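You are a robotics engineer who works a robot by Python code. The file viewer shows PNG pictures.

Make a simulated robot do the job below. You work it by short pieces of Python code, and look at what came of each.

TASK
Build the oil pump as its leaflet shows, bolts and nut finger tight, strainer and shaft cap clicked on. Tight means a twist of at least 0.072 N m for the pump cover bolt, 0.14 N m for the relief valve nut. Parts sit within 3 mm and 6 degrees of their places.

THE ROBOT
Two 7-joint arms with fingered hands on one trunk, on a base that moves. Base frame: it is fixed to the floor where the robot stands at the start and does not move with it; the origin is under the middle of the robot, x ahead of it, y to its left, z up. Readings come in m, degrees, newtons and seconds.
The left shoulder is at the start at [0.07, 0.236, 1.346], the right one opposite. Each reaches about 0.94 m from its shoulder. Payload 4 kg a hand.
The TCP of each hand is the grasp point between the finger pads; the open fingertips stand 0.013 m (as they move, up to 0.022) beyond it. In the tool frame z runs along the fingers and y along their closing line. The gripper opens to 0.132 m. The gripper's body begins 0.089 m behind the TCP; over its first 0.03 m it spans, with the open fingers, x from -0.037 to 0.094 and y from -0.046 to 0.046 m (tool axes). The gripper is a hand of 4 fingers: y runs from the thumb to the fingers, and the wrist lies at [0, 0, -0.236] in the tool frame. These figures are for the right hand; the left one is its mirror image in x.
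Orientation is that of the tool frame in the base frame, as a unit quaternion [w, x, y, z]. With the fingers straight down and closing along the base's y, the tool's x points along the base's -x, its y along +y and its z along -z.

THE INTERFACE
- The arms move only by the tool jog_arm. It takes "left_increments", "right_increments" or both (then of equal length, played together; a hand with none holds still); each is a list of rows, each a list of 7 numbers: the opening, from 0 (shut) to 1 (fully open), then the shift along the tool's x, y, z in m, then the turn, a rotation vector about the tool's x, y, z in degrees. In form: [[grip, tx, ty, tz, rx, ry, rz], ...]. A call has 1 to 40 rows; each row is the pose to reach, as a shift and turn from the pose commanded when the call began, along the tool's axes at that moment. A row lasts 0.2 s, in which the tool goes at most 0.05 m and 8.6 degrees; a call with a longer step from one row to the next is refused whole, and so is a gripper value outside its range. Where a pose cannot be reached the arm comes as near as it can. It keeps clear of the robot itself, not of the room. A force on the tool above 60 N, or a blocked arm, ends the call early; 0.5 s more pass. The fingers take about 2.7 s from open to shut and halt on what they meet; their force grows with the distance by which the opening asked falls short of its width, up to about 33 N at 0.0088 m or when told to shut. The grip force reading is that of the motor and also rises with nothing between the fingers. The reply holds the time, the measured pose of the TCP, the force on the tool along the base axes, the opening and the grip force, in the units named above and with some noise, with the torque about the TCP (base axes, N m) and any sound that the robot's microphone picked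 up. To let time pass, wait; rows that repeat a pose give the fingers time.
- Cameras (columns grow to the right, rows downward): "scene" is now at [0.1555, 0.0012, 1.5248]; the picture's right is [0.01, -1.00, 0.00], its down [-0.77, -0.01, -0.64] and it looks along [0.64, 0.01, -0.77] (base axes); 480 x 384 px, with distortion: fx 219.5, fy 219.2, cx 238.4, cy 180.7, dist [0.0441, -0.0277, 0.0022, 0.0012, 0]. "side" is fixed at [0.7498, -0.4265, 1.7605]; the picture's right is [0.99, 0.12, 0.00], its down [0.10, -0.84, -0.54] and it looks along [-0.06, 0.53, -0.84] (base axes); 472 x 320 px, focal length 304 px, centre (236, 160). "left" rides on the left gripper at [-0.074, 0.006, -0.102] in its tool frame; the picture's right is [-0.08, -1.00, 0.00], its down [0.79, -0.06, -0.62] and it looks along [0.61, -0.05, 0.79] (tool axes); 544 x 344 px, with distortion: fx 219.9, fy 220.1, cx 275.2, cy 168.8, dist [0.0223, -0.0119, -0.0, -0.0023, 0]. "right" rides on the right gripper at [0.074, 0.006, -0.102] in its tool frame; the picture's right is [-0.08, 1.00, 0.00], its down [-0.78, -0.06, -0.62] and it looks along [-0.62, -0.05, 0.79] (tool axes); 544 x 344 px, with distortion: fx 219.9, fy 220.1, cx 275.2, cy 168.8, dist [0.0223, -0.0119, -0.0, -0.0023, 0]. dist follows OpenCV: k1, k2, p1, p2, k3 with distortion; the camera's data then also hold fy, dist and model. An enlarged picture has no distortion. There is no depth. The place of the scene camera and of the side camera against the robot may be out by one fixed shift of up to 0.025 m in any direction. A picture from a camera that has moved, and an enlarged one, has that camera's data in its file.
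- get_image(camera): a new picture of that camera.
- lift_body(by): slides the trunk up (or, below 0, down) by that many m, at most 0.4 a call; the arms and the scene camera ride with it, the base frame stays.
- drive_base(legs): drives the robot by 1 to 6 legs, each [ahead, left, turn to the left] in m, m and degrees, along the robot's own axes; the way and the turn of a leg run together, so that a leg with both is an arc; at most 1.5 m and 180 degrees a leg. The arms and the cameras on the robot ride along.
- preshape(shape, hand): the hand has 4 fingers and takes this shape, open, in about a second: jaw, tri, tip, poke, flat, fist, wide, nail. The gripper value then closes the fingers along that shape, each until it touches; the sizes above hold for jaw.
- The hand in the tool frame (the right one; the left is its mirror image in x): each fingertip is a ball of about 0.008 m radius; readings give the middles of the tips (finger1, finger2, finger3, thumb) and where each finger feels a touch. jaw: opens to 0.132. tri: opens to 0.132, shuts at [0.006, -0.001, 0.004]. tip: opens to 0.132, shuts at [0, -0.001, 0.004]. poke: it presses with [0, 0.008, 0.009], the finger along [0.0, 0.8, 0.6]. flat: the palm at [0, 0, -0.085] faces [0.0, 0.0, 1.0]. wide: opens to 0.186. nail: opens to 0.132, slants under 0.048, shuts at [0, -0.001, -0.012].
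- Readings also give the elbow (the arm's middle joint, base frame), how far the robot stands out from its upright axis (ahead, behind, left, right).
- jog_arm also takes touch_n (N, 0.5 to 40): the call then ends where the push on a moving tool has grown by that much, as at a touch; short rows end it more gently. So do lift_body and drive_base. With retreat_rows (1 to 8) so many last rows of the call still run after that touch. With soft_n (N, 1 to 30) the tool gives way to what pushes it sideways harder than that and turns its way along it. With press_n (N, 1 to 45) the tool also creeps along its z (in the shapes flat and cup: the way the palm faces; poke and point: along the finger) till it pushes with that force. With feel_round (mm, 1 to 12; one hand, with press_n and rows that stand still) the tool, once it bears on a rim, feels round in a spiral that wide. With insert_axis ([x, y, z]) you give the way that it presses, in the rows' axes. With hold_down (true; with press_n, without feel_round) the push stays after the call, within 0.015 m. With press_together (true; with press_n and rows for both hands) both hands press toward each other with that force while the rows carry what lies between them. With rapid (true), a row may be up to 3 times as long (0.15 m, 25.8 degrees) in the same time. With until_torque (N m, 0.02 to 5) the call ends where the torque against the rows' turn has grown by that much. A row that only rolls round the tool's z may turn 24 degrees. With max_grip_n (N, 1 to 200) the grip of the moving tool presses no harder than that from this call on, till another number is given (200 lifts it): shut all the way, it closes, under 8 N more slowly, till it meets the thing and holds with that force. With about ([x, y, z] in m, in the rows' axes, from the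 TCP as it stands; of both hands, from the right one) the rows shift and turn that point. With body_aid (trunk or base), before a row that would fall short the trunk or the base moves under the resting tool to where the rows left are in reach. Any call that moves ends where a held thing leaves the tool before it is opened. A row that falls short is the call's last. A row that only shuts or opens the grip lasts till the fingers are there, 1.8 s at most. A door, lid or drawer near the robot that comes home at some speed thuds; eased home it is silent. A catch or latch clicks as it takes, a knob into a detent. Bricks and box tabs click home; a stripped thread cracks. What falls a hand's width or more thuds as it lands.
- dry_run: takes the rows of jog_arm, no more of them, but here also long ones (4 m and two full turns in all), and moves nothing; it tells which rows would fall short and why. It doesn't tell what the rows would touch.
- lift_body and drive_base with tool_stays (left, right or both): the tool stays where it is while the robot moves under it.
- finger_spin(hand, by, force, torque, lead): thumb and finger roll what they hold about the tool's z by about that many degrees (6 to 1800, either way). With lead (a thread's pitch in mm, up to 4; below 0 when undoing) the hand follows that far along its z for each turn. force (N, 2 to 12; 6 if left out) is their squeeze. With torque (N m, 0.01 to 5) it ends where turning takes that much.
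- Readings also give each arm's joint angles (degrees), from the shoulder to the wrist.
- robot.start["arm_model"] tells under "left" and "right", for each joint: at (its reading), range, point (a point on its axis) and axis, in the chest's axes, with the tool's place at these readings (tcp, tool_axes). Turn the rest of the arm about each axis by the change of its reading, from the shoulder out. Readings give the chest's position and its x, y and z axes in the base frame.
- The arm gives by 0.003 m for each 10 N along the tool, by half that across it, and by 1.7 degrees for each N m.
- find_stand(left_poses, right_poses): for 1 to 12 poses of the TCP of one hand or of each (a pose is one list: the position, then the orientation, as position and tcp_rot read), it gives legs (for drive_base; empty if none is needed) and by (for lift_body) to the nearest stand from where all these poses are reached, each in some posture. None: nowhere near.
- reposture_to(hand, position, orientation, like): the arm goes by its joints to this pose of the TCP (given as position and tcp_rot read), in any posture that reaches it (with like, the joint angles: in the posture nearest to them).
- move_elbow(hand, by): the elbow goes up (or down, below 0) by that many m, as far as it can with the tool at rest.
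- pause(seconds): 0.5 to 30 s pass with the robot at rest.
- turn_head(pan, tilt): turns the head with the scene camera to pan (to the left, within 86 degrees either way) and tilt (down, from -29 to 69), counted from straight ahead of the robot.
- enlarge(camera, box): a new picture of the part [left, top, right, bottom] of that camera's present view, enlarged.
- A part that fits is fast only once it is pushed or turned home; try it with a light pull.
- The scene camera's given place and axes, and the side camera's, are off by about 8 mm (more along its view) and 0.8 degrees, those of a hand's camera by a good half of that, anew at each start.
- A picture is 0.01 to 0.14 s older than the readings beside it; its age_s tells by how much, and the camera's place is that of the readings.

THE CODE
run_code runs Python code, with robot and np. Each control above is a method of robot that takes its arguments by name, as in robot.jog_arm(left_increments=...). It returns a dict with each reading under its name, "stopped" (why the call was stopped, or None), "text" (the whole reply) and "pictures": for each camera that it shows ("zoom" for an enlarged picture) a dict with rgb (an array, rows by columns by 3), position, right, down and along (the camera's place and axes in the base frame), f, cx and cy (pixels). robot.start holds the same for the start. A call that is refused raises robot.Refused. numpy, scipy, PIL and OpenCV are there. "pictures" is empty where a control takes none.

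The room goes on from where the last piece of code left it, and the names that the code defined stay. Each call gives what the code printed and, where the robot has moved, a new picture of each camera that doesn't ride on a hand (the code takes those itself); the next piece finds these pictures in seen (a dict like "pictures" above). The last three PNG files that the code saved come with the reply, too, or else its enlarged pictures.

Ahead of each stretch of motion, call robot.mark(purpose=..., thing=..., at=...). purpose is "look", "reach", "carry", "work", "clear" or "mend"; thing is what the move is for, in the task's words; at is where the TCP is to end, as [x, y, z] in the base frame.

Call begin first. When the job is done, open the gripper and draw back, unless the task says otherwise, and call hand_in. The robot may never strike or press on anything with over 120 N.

Request:
begin()

```text
The code runs in /workdir/runs/start0.
time_s: 0.0
left_position: [0.5608, 0.2568, 1.1273]
left_tcp_rot: [-0.001, 0.0, 1.0, 0.0]
left_ft_force: [-0.2, 0.3, -0.5]
left_ft_torque: [-0.01, 0.02, 0.01]
left_grip_width: 0.1317
left_grip_force: 0.1
left_shape: jaw
left_fingertips: [[-0.0229, 0.0741, 0.0054], [0.0, 0.0736, 0.005], [0.0226, 0.0739, 0.0047], [-0.0007, -0.076, 0.0046]]
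left_joint angles: [121.8, 37.6, -121.6, 95.7, -76.5, 23.3, -126.0]
left_elbow: [0.3247, 0.4265, 1.4849]
right_position: [0.4514, -0.1771, 1.1177]
right_tcp_rot: [0.0, 0.0, 1.0, 0.0]
right_ft_force: [-0.7, -0.5, 0.6]
right_ft_torque: [-0.02, -0.01, -0.03]
right_grip_width: 0.1319
right_grip_force: 0.1
right_shape: jaw
right_fingertips: [[0.0229, 0.0744, 0.0047], [-0.0007, 0.0744, 0.0045], [-0.0231, 0.0742, 0.0045], [0.0001, -0.0744, 0.0039]]
right_joint angles: [113.2, 40.7, -102.3, 120.6, -83.7, 16.4, 78.9]
right_elbow: [0.3309, -0.4404, 1.4503]
trunk travel left (down, up): [-0.825, 0.115]
robot x, y, heading: [0.001, 0.0037, 0.2]
stands out: [0.662, 0.288, 0.51, 0.511]
chest position: [0.0054, 0.0002, 1.3456]
chest axes: [[1.0, 0.0, -0.0037], [0.0, 1.0, -0.0002], [0.0037, 0.0002, 1.0]]
head pan, tilt: [0.6, 50.0]
at 0 s; pictures: scene, side
```

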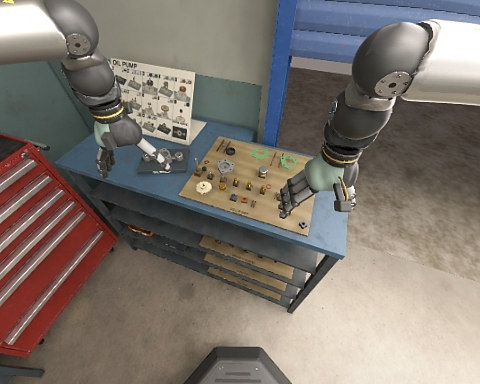

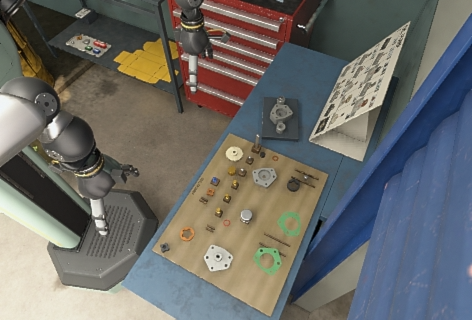

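```python
from PIL import Image
import cv2, json
def save(p,name):
    Image.fromarray(p['rgb']).save(name)
def zoom(cam,box,name=None):
    r=robot.enlarge(camera=cam,box=box)
    p=r['pictures']['zoom']
    if name: save(p,name)
    return p
print(robot.start.keys())
print({k:(v if k!='rgb' else v.shape) for k,v in robot.start['pictures']['scene'].items()})
p=zoom('scene',[100,50,210,150],'a.png'); print({k:(v if k!='rgb' else v.shape) for k,v in p.items()})
p=zoom('side',[300,10,420,160],'b.png')
p=zoom('side',[145,125,335,320],'c.png')
```

```text
dict_keys(['stopped', 'text', 'time_s', 'left_position', 'left_tcp_rot', 'left_ft_force', 'left_ft_torque', 'left_grip_width', 'left_grip_force', 'left_shape', 'left_fingertips', 'left_joint angles', 'left_elbow', 'right_position', 'right_tcp_rot', 'right_ft_force', 'right_ft_torque', 'right_grip_width', 'right_grip_force', 'right_shape', 'right_fingertips', 'right_joint angles', 'right_elbow', 'trunk travel left (down, up)', 'robot x, y, heading', 'stands out', 'chest position', 'chest axes', 'head pan, tilt', 'pictures', 'arm_model'])
{'position': array([1.5550e-01, 1.2000e-03, 1.5248e+00]), 'right': array([ 9.9e-03, -1.0e+00,  1.0e-04]), 'down': array([-0.7679, -0.0077, -0.6406]), 'along': array([ 0.6405,  0.0062, -0.7679]), 'f': 219.5, 'cx': 238.4, 'cy': 180.7, 'fy': 219.2, 'dist': array([ 0.0441, -0.0277,  0.0022,  0.0012,  0.    ]), 'model': 'radial', 'age_s': 0.033, 'rgb': (384, 480, 3)}
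{'position': array([1.5550e-01, 1.2000e-03, 1.5248e+00]), 'right': array([ 9.9e-03, -1.0e+00,  1.0e-04]), 'down': array([-0.7679, -0.0077, -0.6406]), 'along': array([ 0.6405,  0.0062, -0.7679]), 'f': 849.5, 'cx': 559.5, 'cy': 502.5, 'age_s': 0.033, 'rgb': (384, 480, 3)}
at 0 s; pictures: a.png, b.png, c.png
```

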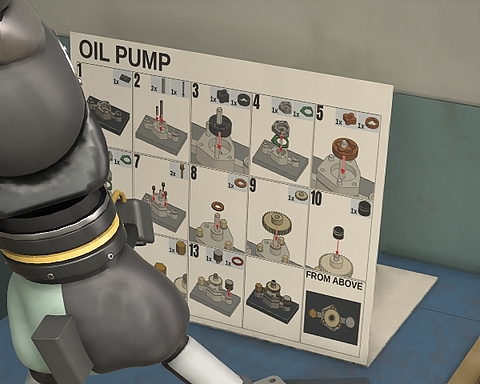

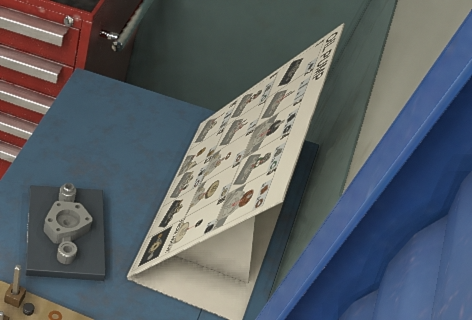

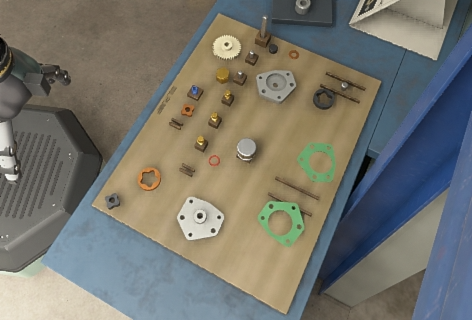

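```python
L=robot.get_image(camera='left')['pictures']['left']; save(L,'a.png')
R=robot.get_image(camera='right')['pictures']['right']; save(R,'b.png')
print({k:(v if k!='rgb' else v.shape) for k,v in L.items()})
print({k:(v if k!='rgb' else v.shape) for k,v in R.items()})
print(robot.start['arm_model'])
```

```text
{'position': array([0.6362, 0.2621, 1.2291]), 'right': array([ 7.82e-02, -9.97e-01, -3.00e-04]), 'down': array([-0.7852, -0.0618,  0.6162]), 'along': array([-0.6144, -0.0479, -0.7876]), 'f': 219.9, 'cx': 275.2, 'cy': 168.8, 'fy': 220.1, 'dist': array([ 0.0223, -0.0119, -0.    , -0.0023,  0.    ]), 'model': 'radial', 'age_s': 0.025, 'rgb': (344, 544, 3)}
{'position': array([ 0.3769, -0.1717,  1.219 ]), 'right': array([ 0.0781,  0.997 , -0.0018]), 'down': array([ 0.7853, -0.0605,  0.6161]), 'along': array([ 0.6142, -0.0495, -0.7877]), 'f': 219.9, 'cx': 275.2, 'cy': 168.8, 'fy': 220.1, 'dist': array([ 0.0223, -0.0119, -0.    , -0.0023,  0.    ]), 'model': 'radial', 'age_s': 0.02, 'rgb': (344, 544, 3)}
{'left': {'at': [121.77, 37.62, -121.6, 95.72, -76.54, 23.33, -126.02], 'range': [[-66.0, 170.0], [-23.0, 147.0], [-147.0, 147.0], [2.0, 144.0], [-84.0, 84.0], [-115.0, 115.0], [-172.0, 172.0]], 'point': [[0.065, 0.162, 0.0006], [0.065, 0.2353, 0.0006], [0.135, 0.2989, 0.0443], [0.3209, 0.4261, 0.141], [0.5257, 0.238, 0.0948], [0.5513, 0.2563, 0.0229], [0.5516, 0.2563, -0.0321]], 'axis': [[0.0, -1.0, -0.0002], [-0.5297, -0.0001, 0.8482], [-0.6718, -0.6103, -0.4197], [0.18, 0.4151, -0.8918], [-0.7401, -0.5401, -0.4008], [-0.5883, 0.8086, -0.0034], [-0.0062, -0.0004, 1.0]], 'slides': [False, False, False, False, False, False, False], 'tcp': [0.5527, 0.2564, -0.2135], 'tool_axes': [[-1.0, -0.0004, -0.0062], [-0.0004, 1.0, 0.0004], [0.0062, 0.0004, -1.0]]}, 'right': {'at':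 [113.24, 40.71, -102.31, 120.61, -83.7, 16.44, 78.94], 'range': [[-66.0, 170.0], [-23.0, 147.0], [-147.0, 147.0], [2.0, 144.0], [-84.0, 84.0], [-115.0, 115.0], [-172.0, 172.0]], 'point': [[0.065, -0.1625, 0.0005], [0.065, -0.2357, 0.0005], [0.1374, -0.3037, 0.0319], [0.3275, -0.4391, 0.1071], [0.4192, -0.1732, 0.0871], [0.4415, -0.1775, 0.012], [0.4419, -0.1774, -0.043]], 'axis': [[0.0, -1.0, -0.0002], [0.398, 0.0001, -0.9174], [0.6954, -0.6523, 0.3016], [-0.2612, 0.1615, 0.9517], [0.9394, -0.1842, 0.2891], [0.192, 0.9814, 0.0015], [0.0065, 0.0002, -1.0]], 'slides': [False, False, False, False, False, False, False], 'tcp': [0.4431, -0.1774, -0.2243], 'tool_axes': [[-1.0, 0.0002, -0.0065], [0.0002, 1.0, 0.0002], [0.0065, 0.0002, -1.0]]}}
at 0 s; pictures: a.png, b.png
```

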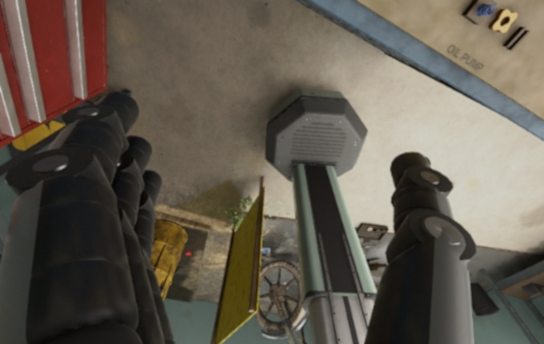

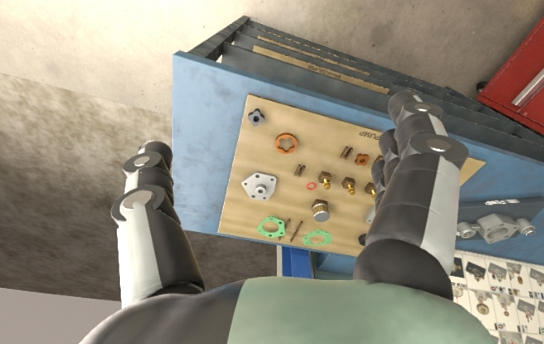

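```python
def up(p,s=2):
    return Image.fromarray(p['rgb']).resize((int(p['rgb'].shape[1]*s),int(p['rgb'].shape[0]*s)),Image.LANCZOS)
p=zoom('scene',[108,62,158,102]); up(p).save('a.png')
p=zoom('scene',[148,66,198,106]); up(p).save('b.png')
p=zoom('scene',[140,100,198,146]); up(p).save('c.png')
```

```text
at 0 s; pictures: a.png, b.png, c.png
```

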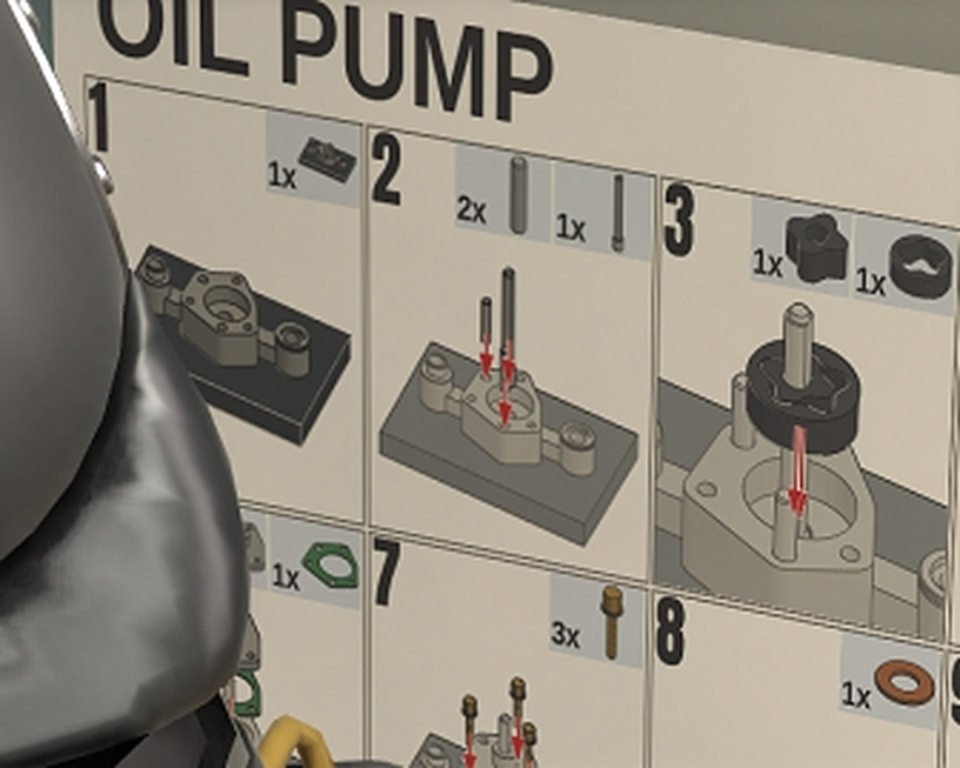

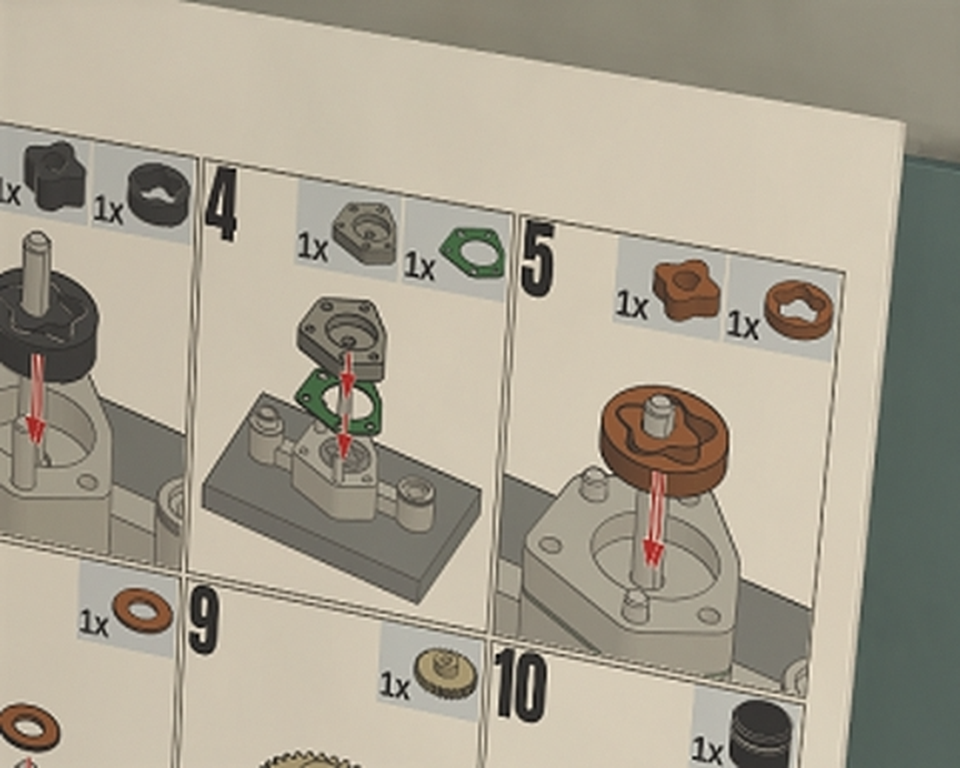

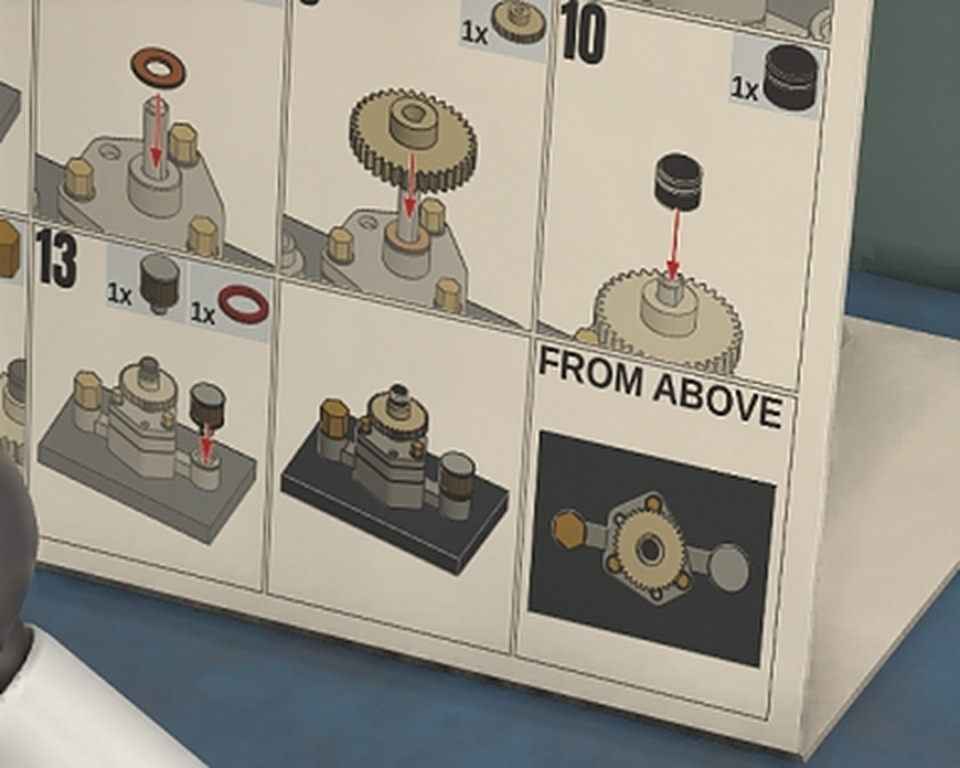

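```python
p=zoom('side',[245,88,323,141]); up(p).save('a.png')
p=zoom('side',[215,128,293,181]); up(p).save('b.png')
p=zoom('side',[250,155,328,208]); up(p).save('c.png')
```

```text
at 0 s; pictures: a.png, b.png, c.png
```

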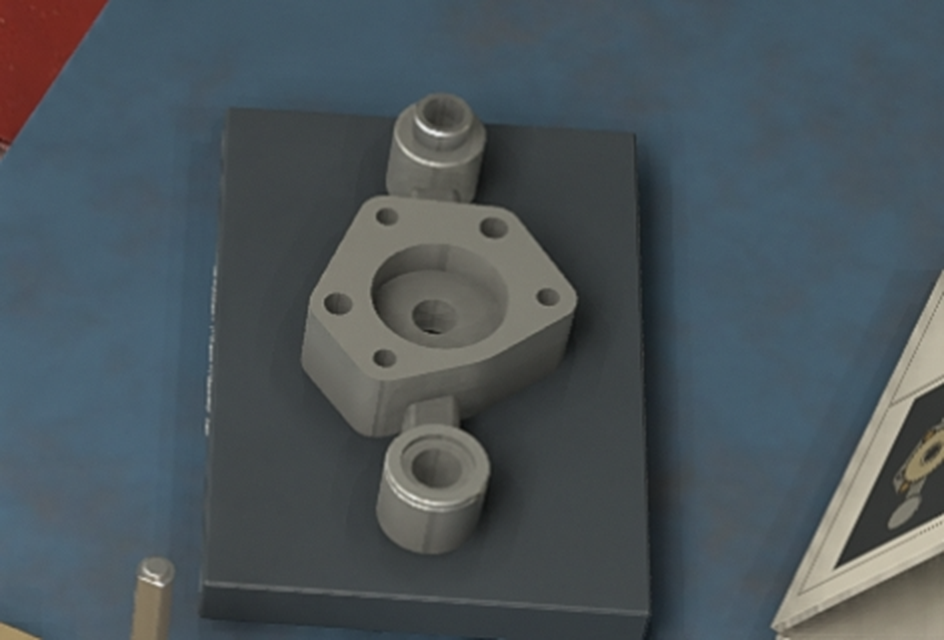

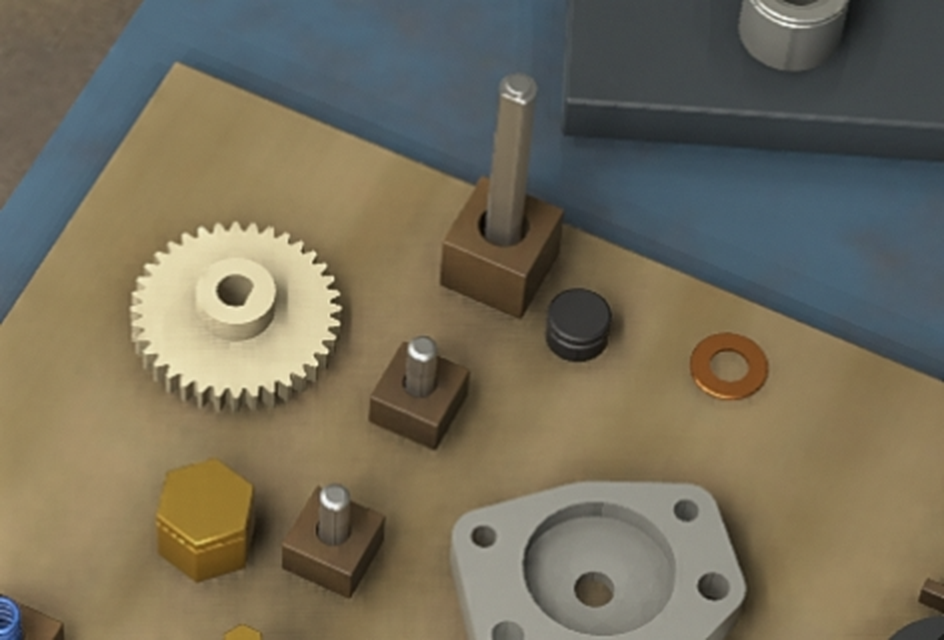

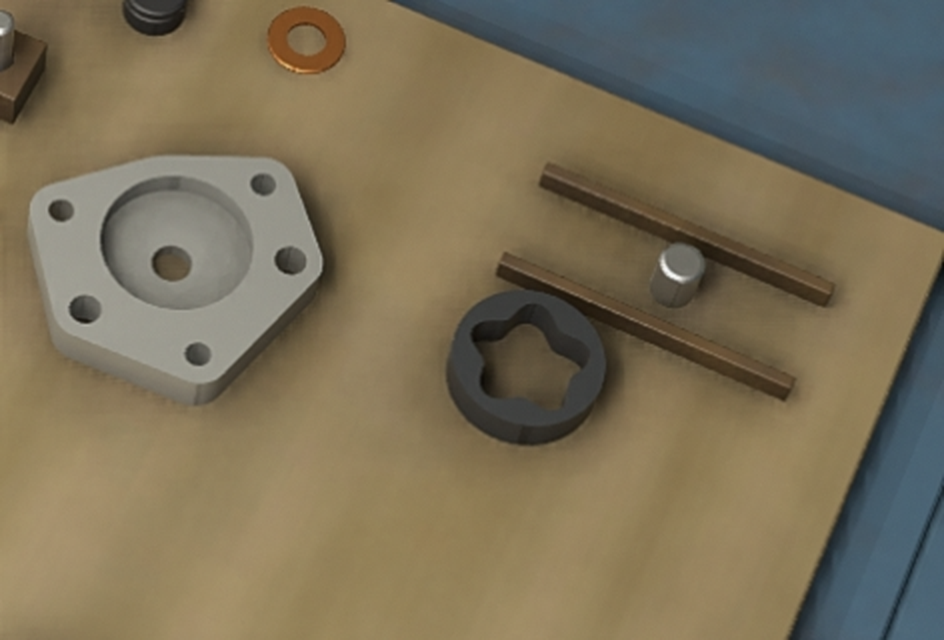

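```python
p=zoom('side',[185,165,263,218]); up(p).save('a.png')
p=zoom('side',[155,212,245,273]); up(p).save('b.png')
p=zoom('side',[225,205,325,277]); up(p).save('c.png')
```

```text
at 0 s; pictures: a.png, b.png, c.png
```

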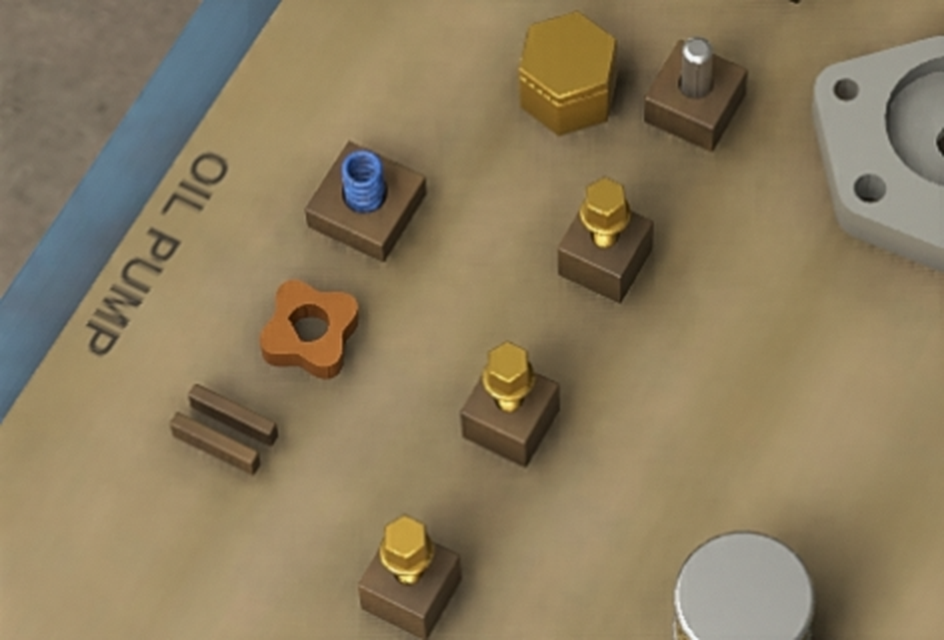

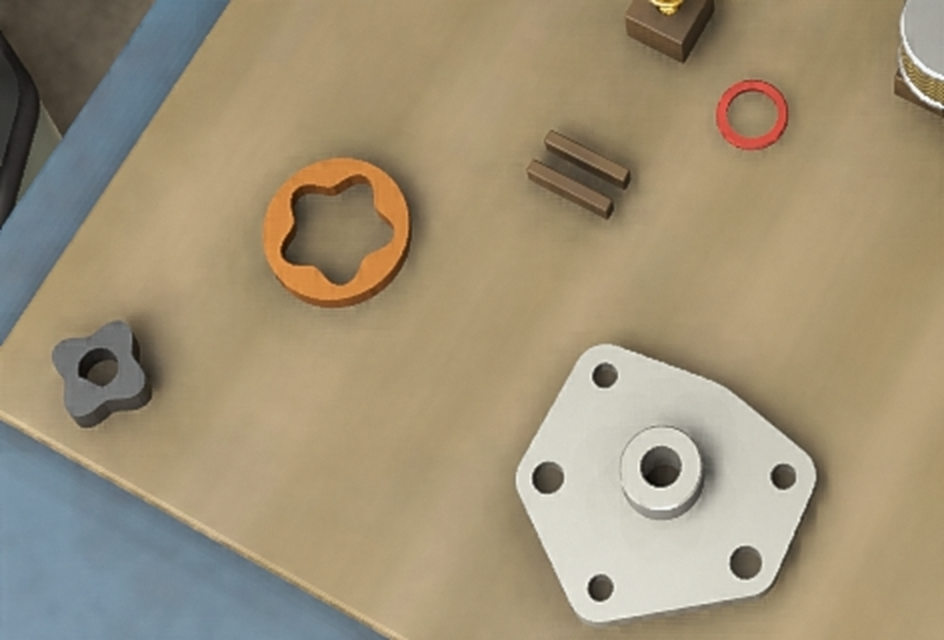

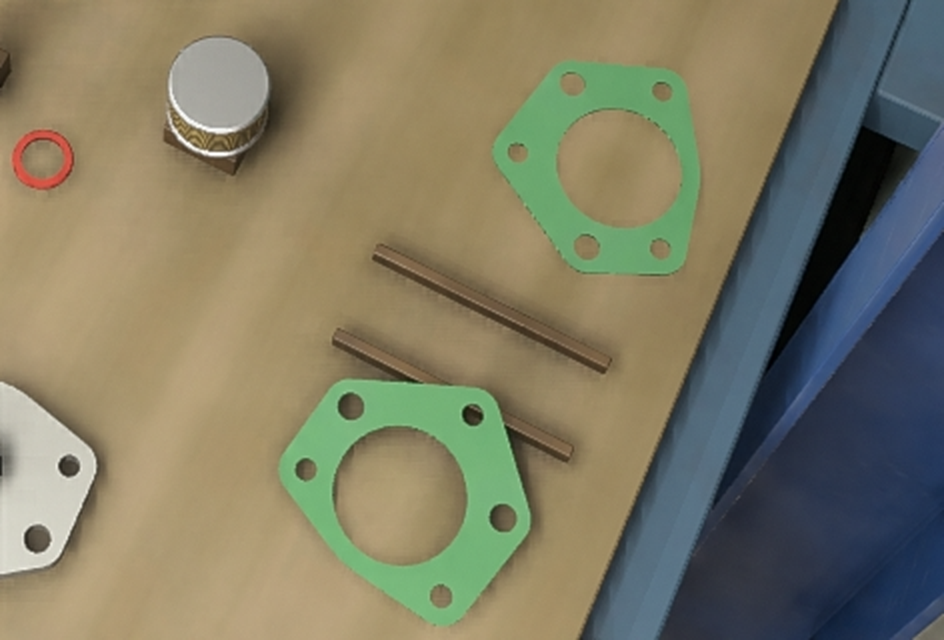

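```python
import os
print(os.getcwd(), os.listdir('.'))
Z={}
Z['sc_board']=zoom('scene',[180,130,320,242]); up(Z['sc_board']).save('a.png')
Z['r_board']=zoom('right',[235,95,395,260]); up(Z['r_board']).save('b.png')
Z['r_house']=zoom('right',[440,195,544,344]); up(Z['r_house']).save('c.png')
for k in Z: print(k,{a:(v if a!='rgb' else v.shape) for a,v in Z[k].items()})
```

```text
/workdir/runs/start0 ['now.json', '.link', '.new', 'a.png', '.mark', 'c.png', '.shown', 'printed.txt', 'pics', 'b.png']
sc_board {'position': array([1.5550e-01, 1.2000e-03, 1.5248e+00]), 'right': array([ 9.9e-03, -1.0e+00,  1.0e-04]), 'down': array([-0.7679, -0.0077, -0.6406]), 'along': array([ 0.6405,  0.0062, -0.7679]), 'f': 754.0, 'cx': 200.7, 'cy': 174.1, 'age_s': 0.033, 'rgb': (384, 480, 3)}
r_board {'position': array([ 0.3769, -0.1717,  1.219 ]), 'right': array([ 0.0781,  0.997 , -0.0018]), 'down': array([ 0.7853, -0.0605,  0.6161]), 'along': array([ 0.6142, -0.0495, -0.7877]), 'f': 462.5, 'cx': 188.3, 'cy': 154.5, 'age_s': 0.02, 'rgb': (346, 544, 3)}
r_house {'position': array([ 0.3769, -0.1717,  1.219 ]), 'right': array([ 0.0781,  0.997 , -0.0018]), 'down': array([ 0.7853, -0.0605,  0.6161]), 'along': array([ 0.6142, -0.0495, -0.7877]), 'f': 501.5, 'cx': -96.1, 'cy': -59.4, 'age_s': 0.02, 'rgb': (346, 544, 3)}
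at 0 s; pictures: a.png, b.png, c.png
```

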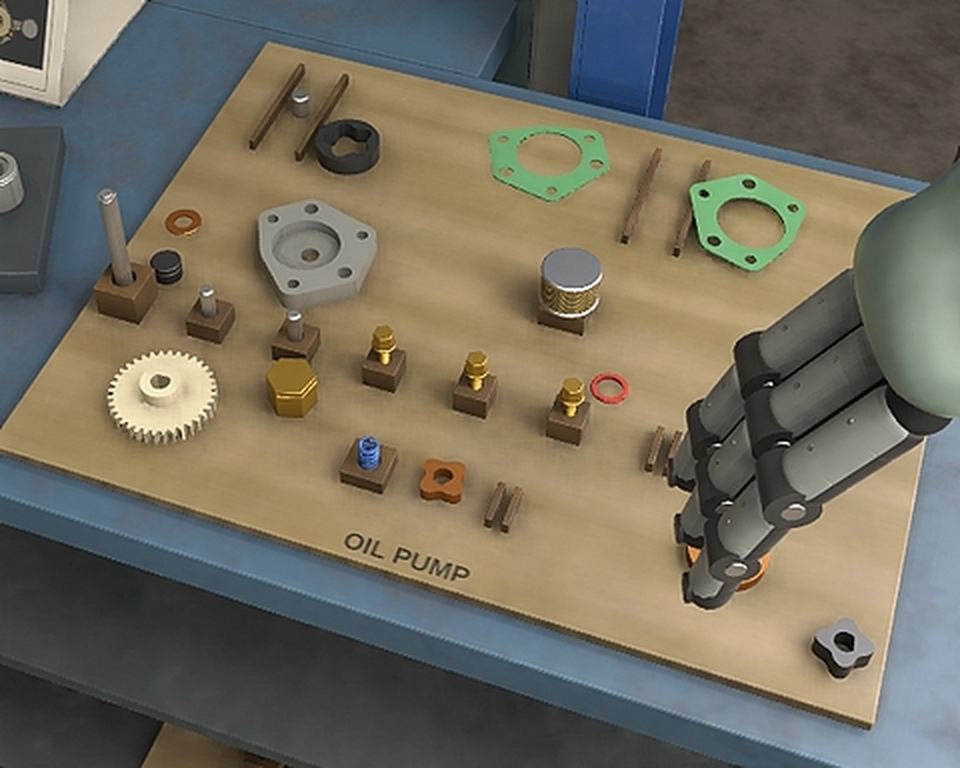

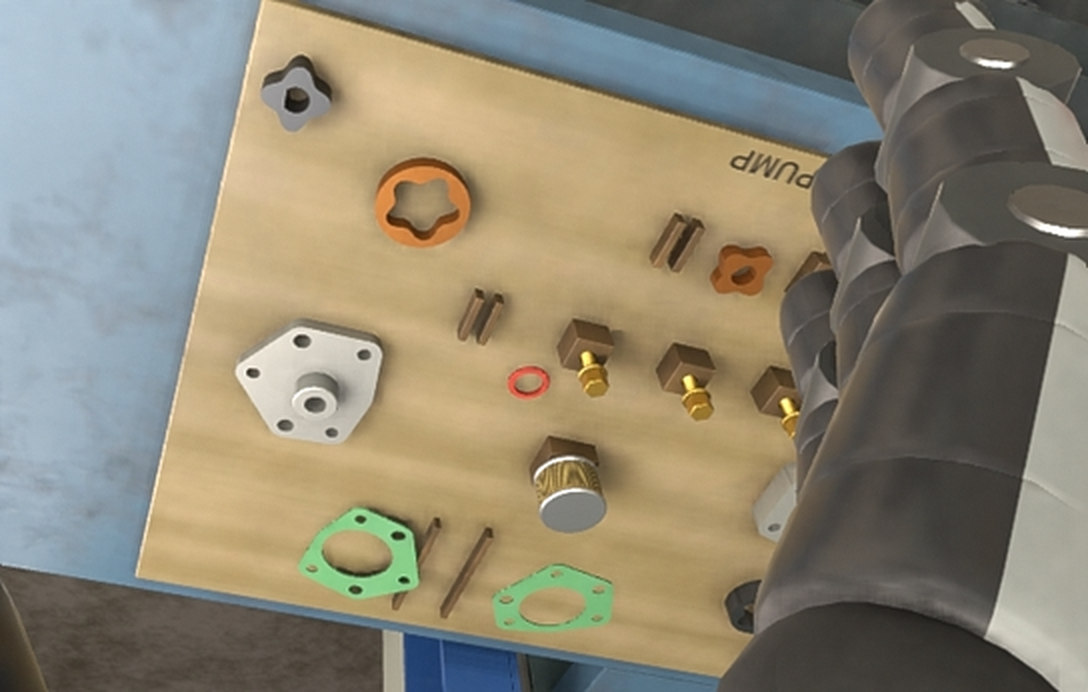

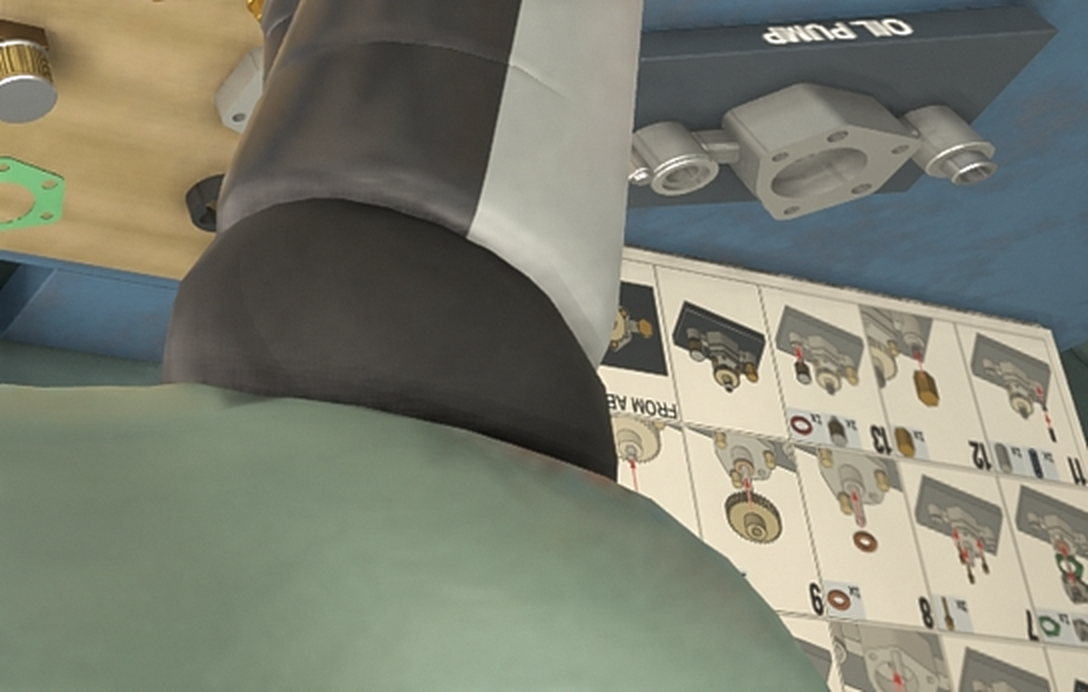

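```python
p=zoom('right',[496,258,544,300]); up(p).rotate(180).save('a.png')
p=zoom('right',[500,290,544,335]); up(p).rotate(180).save('b.png')
p=zoom('right',[450,200,544,255]); up(p).rotate(180).save('c.png')
```

```text
at 0 s; pictures: a.png, b.png, c.png
```

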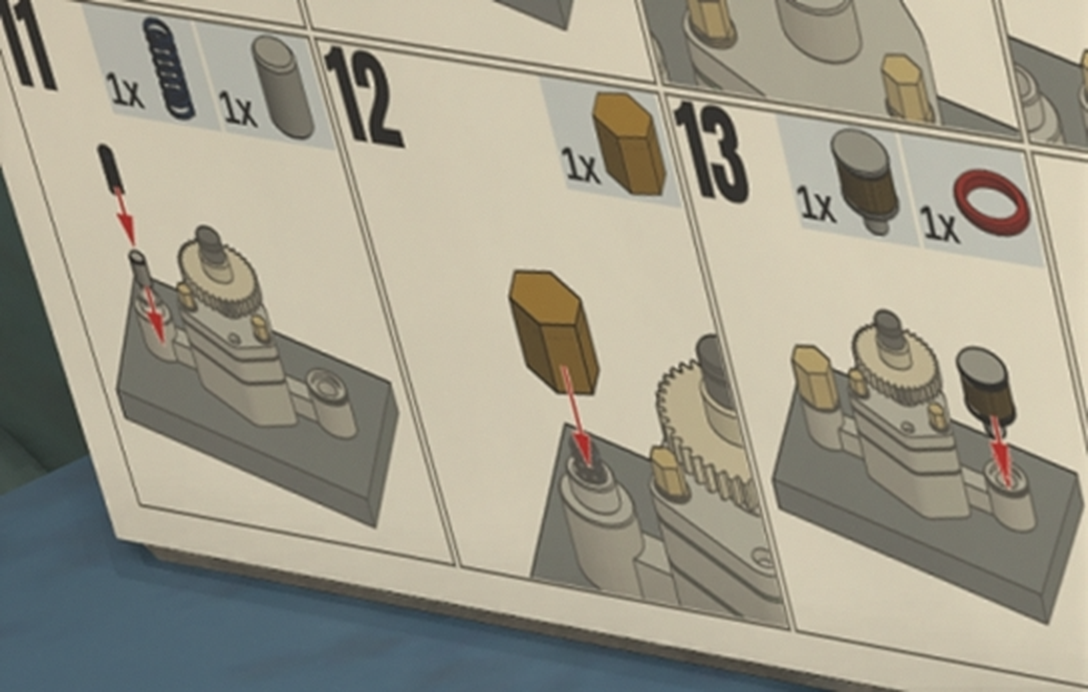

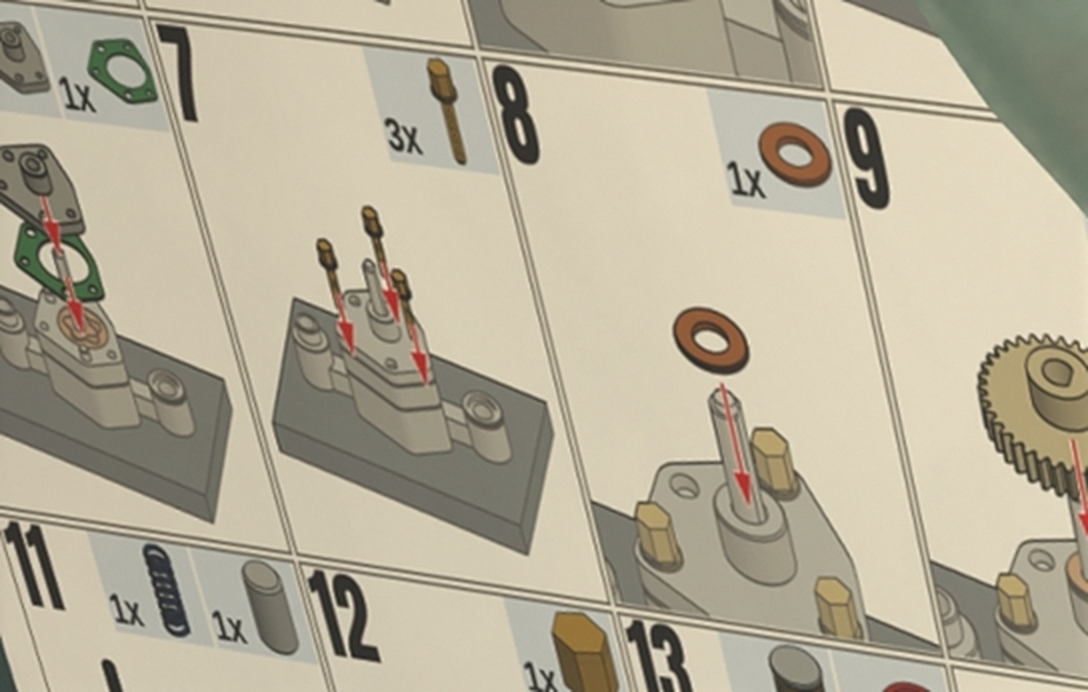

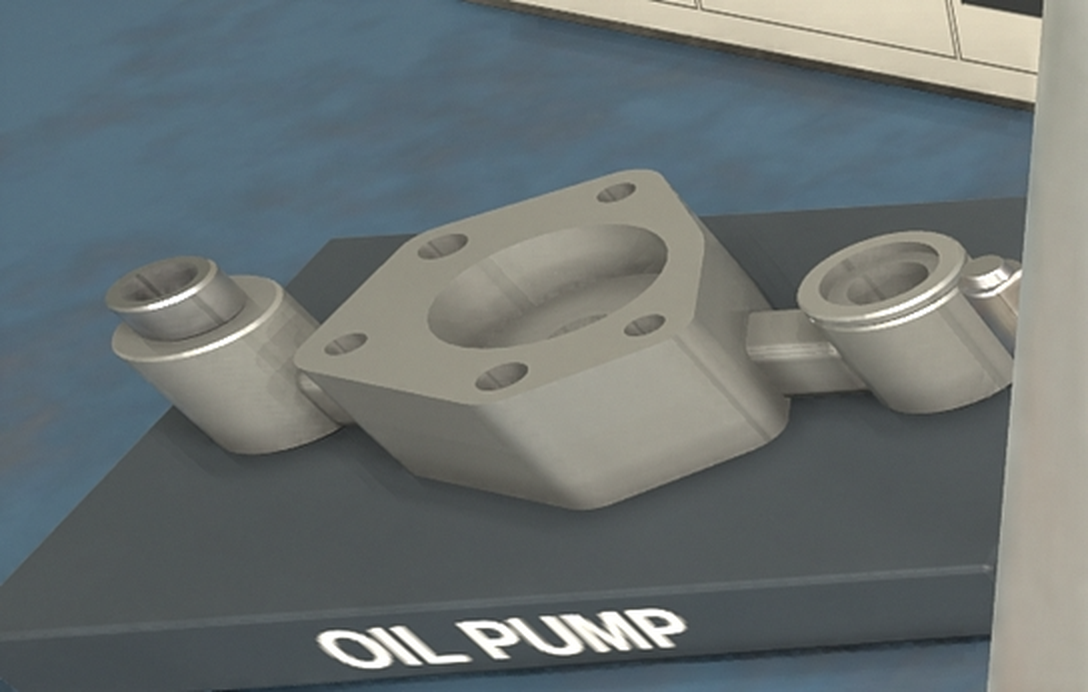

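```python
lib = r'''
import numpy as np, cv2, pickle, time
from PIL import Image, ImageDraw
from scipy.spatial.transform import Rotation as Rot
from scipy.optimize import least_squares
from scipy import ndimage as ndi
np.set_printoptions(precision=4,suppress=True,linewidth=160)
def q2R(q): return Rot.from_quat([q[1],q[2],q[3],q[0]]).as_matrix()
def R2q(R):
    q=Rot.from_matrix(R).as_quat(); return [float(q[3]),float(q[0]),float(q[1]),float(q[2])]
def rv(v): return Rot.from_rotvec(v).as_matrix()
def Rz(d): return rv([0,0,np.radians(d)])
def orth(M):
    U,_,V=np.linalg.svd(M); return U@V
def camR(p): return orth(np.array([p['right'],p['down'],p['along']]).T)
SIZE={'scene':(480,384),'side':(472,320),'left':(544,344),'right':(544,344)}
'''
open('lib0.py','w').write(lib); exec(lib)
r=robot.enlarge(camera='side',box=[245,88,323,141])
print(r.keys()); print(r['text'])
for b in ([245,88,323,141],[245,88,323.667,141.333],[246,88,324,141],[245,88,284,114.5]):
    p=zoom('side',b); print(b,{a:(v if a!='rgb' else v.shape) for a,v in p.items()})
rs=[robot.get_image(camera='right') for i in range(6)]
print(rs[0].keys())
for r in rs: print(r['pictures']['right']['position'],r['pictures']['right']['along'],r.get('right_position'),r.get('time_s'))
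print(os.listdir('pics')[:10])
```

```text
dict_keys(['stopped', 'text', '6.04 times; it has an f, cx and cy of its own', 'pictures'])
6.04 times; it has an f, cx and cy of its own
[245, 88, 323, 141] {'position': array([ 0.7498, -0.4265,  1.7605]), 'right': array([0.993 , 0.1182, 0.    ]), 'down': array([ 0.0996, -0.8366, -0.5387]), 'along': array([-0.0637,  0.5349, -0.8425]), 'f': 1834.5, 'cx': -53.8, 'cy': 434.7, 'age_s': 0.048, 'rgb': (320, 472, 3)}
[245, 88, 323.667, 141.333] {'position': array([ 0.7498, -0.4265,  1.7605]), 'right': array([0.993 , 0.1182, 0.    ]), 'down': array([ 0.0996, -0.8366, -0.5387]), 'along': array([-0.0637,  0.5349, -0.8425]), 'f': 1822.2, 'cx': -54.0, 'cy': 432.0, 'age_s': 0.048, 'rgb': (320, 472, 3)}
[246, 88, 324, 141] {'position': array([ 0.7498, -0.4265,  1.7605]), 'right': array([0.993 , 0.1182, 0.    ]), 'down': array([ 0.0996, -0.8366, -0.5387]), 'along': array([-0.0637,  0.5349, -0.8425]), 'f': 1834.5, 'cx': -59.8, 'cy': 434.7, 'age_s': 0.048, 'rgb': (320, 472, 3)}
[245, 88, 284, 114.5] {'position': array([ 0.7498, -0.4265,  1.7605]), 'right': array([0.993 , 0.1182, 0.    ]), 'down': array([ 0.0996, -0.8366, -0.5387]), 'along': array([-0.0637,  0.5349, -0.8425]), 'f': 3668.9, 'cx': -108.2, 'cy': 869.4, 'age_s': 0.048, 'rgb': (320, 472, 3)}
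dict_keys(['stopped', 'text', 'taken', 'pictures'])
[ 0.3769 -0.1717  1.219 ] [ 0.6142 -0.0495 -0.7877] None None
[ 0.3769 -0.1717  1.219 ] [ 0.6142 -0.0495 -0.7877] None None
[ 0.3769 -0.1717  1.219 ] [ 0.6142 -0.0495 -0.7877] None None
[ 0.3769 -0.1717  1.219 ] [ 0.6142 -0.0495 -0.7877] None None
[ 0.3769 -0.1717  1.219 ] [ 0.6142 -0.0495 -0.7877] None None
[ 0.3769 -0.1717  1.219 ] [ 0.6142 -0.0495 -0.7877] None None
['011_zoom.png', '001_scene.png', '021_zoom.png', '028_right.json', '007_zoom.json', '024_zoom.json', '012_zoom.json', '004_zoom.png', '013_zoom.json', '022_zoom.json']
at 0 s; pictures: 024_zoom.png, 025_zoom.png, 026_zoom.png
```

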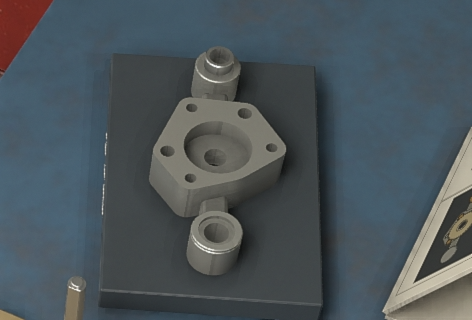

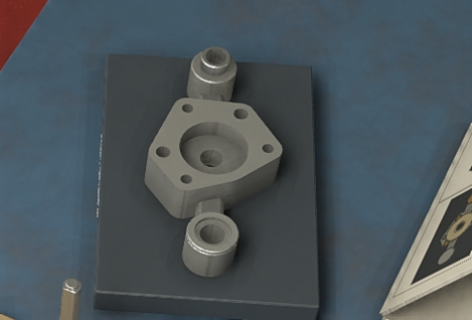

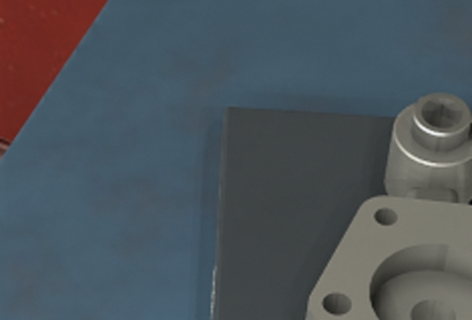

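```python
lib = r'''
INTR={'scene':(219.5,219.2,238.4,180.7,[0.0441,-0.0277,0.0022,0.0012,0]),
      'side':(303.84,303.84,236,160,[0,0,0,0,0]),
      'left':(219.9,220.1,275.2,168.8,[0.0223,-0.0119,0,-0.0023,0]),
      'right':(219.9,220.1,275.2,168.8,[0.0223,-0.0119,0,-0.0023,0])}
def mosaic(cam,box,s=6):
    """virtual pinhole picture of box (in native px) at s times"""
    W,H=SIZE[cam]; fx,fy,cx,cy,d=INTR[cam]
    l,t,r,b=box; l=max(0,l);t=max(0,t);r=min(W,r);b=min(H,b)
    tw,th=W/s,H/s
    nx=max(1,int(np.ceil((r-l-tw)/(tw*0.88)))+1); ny=max(1,int(np.ceil((b-t-th)/(th*0.86)))+1)
    xs=np.linspace(l,r-tw,nx) if nx>1 else [np.clip((l+r-tw)/2,0,W-tw)]
    ys=np.linspace(t,b-th,ny) if ny>1 else [np.clip((t+b-th)/2,0,H-th)]
    F=fx*s; CX=(cx-l)*s; CY=(cy-t)*s
    w,h=int((r-l)*s),int((b-t)*s)
    acc=np.zeros((h,w,3),np.float32); ws=np.zeros((h,w),np.float32)
    for y in ys:
        for x in xs:
            x0=float(np.clip(x,0,W-tw-1e-3)); y0=float(np.clip(y,0,H-th-1e-3))
            p=robot.enlarge(camera=cam,box=[x0,y0,x0+tw,y0+th])['pictures']['zoom']
            k=p['f']/F; im=p['rgb'].astype(np.float32); hh,ww=im.shape[:2]
            M=np.array([[k,0,(0.5-CX)*k+p['cx']-0.5],[0,k,(0.5-CY)*k+p['cy']-0.5]])
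            wx=np.clip(np.minimum(np.arange(ww),np.arange(ww)[::-1])-2,0,20); wy=np.clip(np.minimum(np.arange(hh),np.arange(hh)[::-1])-2,0,20)
            wt=np.outer(wy,wx).astype(np.float32)
            a=cv2.warpAffine(im,M,(w,h),flags=cv2.INTER_CUBIC|cv2.WARP_INVERSE_MAP,borderMode=cv2.BORDER_REPLICATE)
            q=cv2.warpAffine(wt,M,(w,h),flags=cv2.INTER_LINEAR|cv2.WARP_INVERSE_MAP)
            acc+=a*q[...,None]; ws+=q
    rgb=np.clip(acc/np.maximum(ws,1e-6)[...,None],0,255).astype(np.uint8)
    return dict(cam=cam,rgb=rgb,f=F,cx=CX,cy=CY,pos0=np.array(p['position'],float),R0=camR(p))
CAL={c:np.zeros(6) for c in SIZE}   # shift (camera axes), turn (camera axes)
def pose(v,cal=None):
    c=(cal or CAL)[v.get('key',v['cam'])]
    P=v['pos0']+v['R0']@c[:3]; R=v['R0']@rv(c[3:])
    if 'adj' in v:
        P=P+v['adj'][:3]; R=rv(v['adj'][3:])@R
    return P,R
def proj(v,X,cal=None):
    P,R=pose(v,cal); Y=(np.asarray(X,float)-P)@R
    return np.stack([v['f']*Y[...,0]/Y[...,2]+v['cx'],v['f']*Y[...,1]/Y[...,2]+v['cy']],-1)
def ray(v,uv,cal=None):
    P,R=pose(v,cal); uv=np.asarray(uv,float)
    d=np.stack([(uv[...,0]-v['cx'])/v['f'],(uv[...,1]-v['cy'])/v['f'],np.ones(uv.shape[:-1])],-1)@R.T
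    return P,d/np.linalg.norm(d,axis=-1,keepdims=True)
def onz(v,uv,z):
    P,d=ray(v,uv); return P+d*((z-P[2])/d[...,2])[...,None]
def tri(obs):
    A=np.zeros((3,3));b=np.zeros(3)
    for v,uv in obs:
        P,d=ray(v,uv); M=np.eye(3)-np.outer(d,d); A+=M;b+=M@P
    X=np.linalg.solve(A,b)
    return X,[float(np.linalg.norm(np.cross(X-ray(v,uv)[0],ray(v,uv)[1]))) for v,uv in obs]
def samp(v,uv):
    uv=np.asarray(uv,np.float32)
    sh=uv.shape[:-1]; m=uv.reshape(-1,sh[-1],2) if len(sh)>1 else uv[None]
    return cv2.remap(v['rgb'],m[...,0]-0.5,m[...,1]-0.5,cv2.INTER_CUBIC).reshape(*sh,3)
def ortho(v,c,half,n=800,grid=None,marks=None,gain=1.0):
    """top view at height c[2]; up = +x, left = +y"""
    a=(np.arange(n)+0.5)/n*2*half-half
    X=np.stack([c[0]-a[:,None]+0*a[None],c[1]-a[None]+0*a[:,None],np.full((n,n),c[2])],-1)
    im=np.ascontiguousarray(np.clip(samp(v,proj(v,X))*float(gain),0,255).astype(np.uint8))
    px=lambda x,y:(int(round((c[1]+half-y)/(2*half)*n-0.5)),int(round((c[0]+half-x)/(2*half)*n-0.5)))
    if grid:
        for x in np.arange(np.ceil((c[0]-half)/grid),np.floor((c[0]+half)/grid)+1)*grid:
            cv2.putText(im,'%.0f'%(x*1000),(0,px(x,0)[1]+4),0,0.4,(255,255,0),1)
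            for y in np.arange(np.ceil((c[1]-half)/grid),np.floor((c[1]+half)/grid)+1)*grid:
                cv2.drawMarker(im,px(x,y),(0,255,255),cv2.MARKER_CROSS,5,1)
        for y in np.arange(np.ceil((c[1]-half)/grid),np.floor((c[1]+half)/grid)+1)*grid:
            cv2.putText(im,'%.0f'%(y*1000),(px(0,y)[0]-12,10),0,0.4,(255,255,0),1)
    for m in (marks if marks is not None else []):
        for q in np.atleast_2d(m): cv2.circle(im,px(q[0],q[1]),1,(255,0,255),-1)
    return im
def put(ims,name):
    if not isinstance(ims,list): ims=[ims]
    h=max(i.shape[0] for i in ims)
    Image.fromarray(np.hstack([np.pad(i,((0,h-i.shape[0]),(0,3),(0,0))) for i in ims])).save(name)
'''
open('lib1.py','w').write(lib); exec(lib)
t=time.time()
S0=mosaic('side',[150,85,332,320]); C0=mosaic('scene',[130,130,322,240]); H0=mosaic('right',[235,95,544,262])
print(time.time()-t)
put(S0['rgb'],'a.png'); put(C0['rgb'],'b.png'); put(H0['rgb'],'c.png')
print(S0['rgb'].shape,C0['rgb'].shape,H0['rgb'].shape)
```

```text
20.45303726196289
(1410, 1092, 3) (660, 1152, 3) (1002, 1854, 3)
at 0 s; pictures: a.png, b.png, c.png
```

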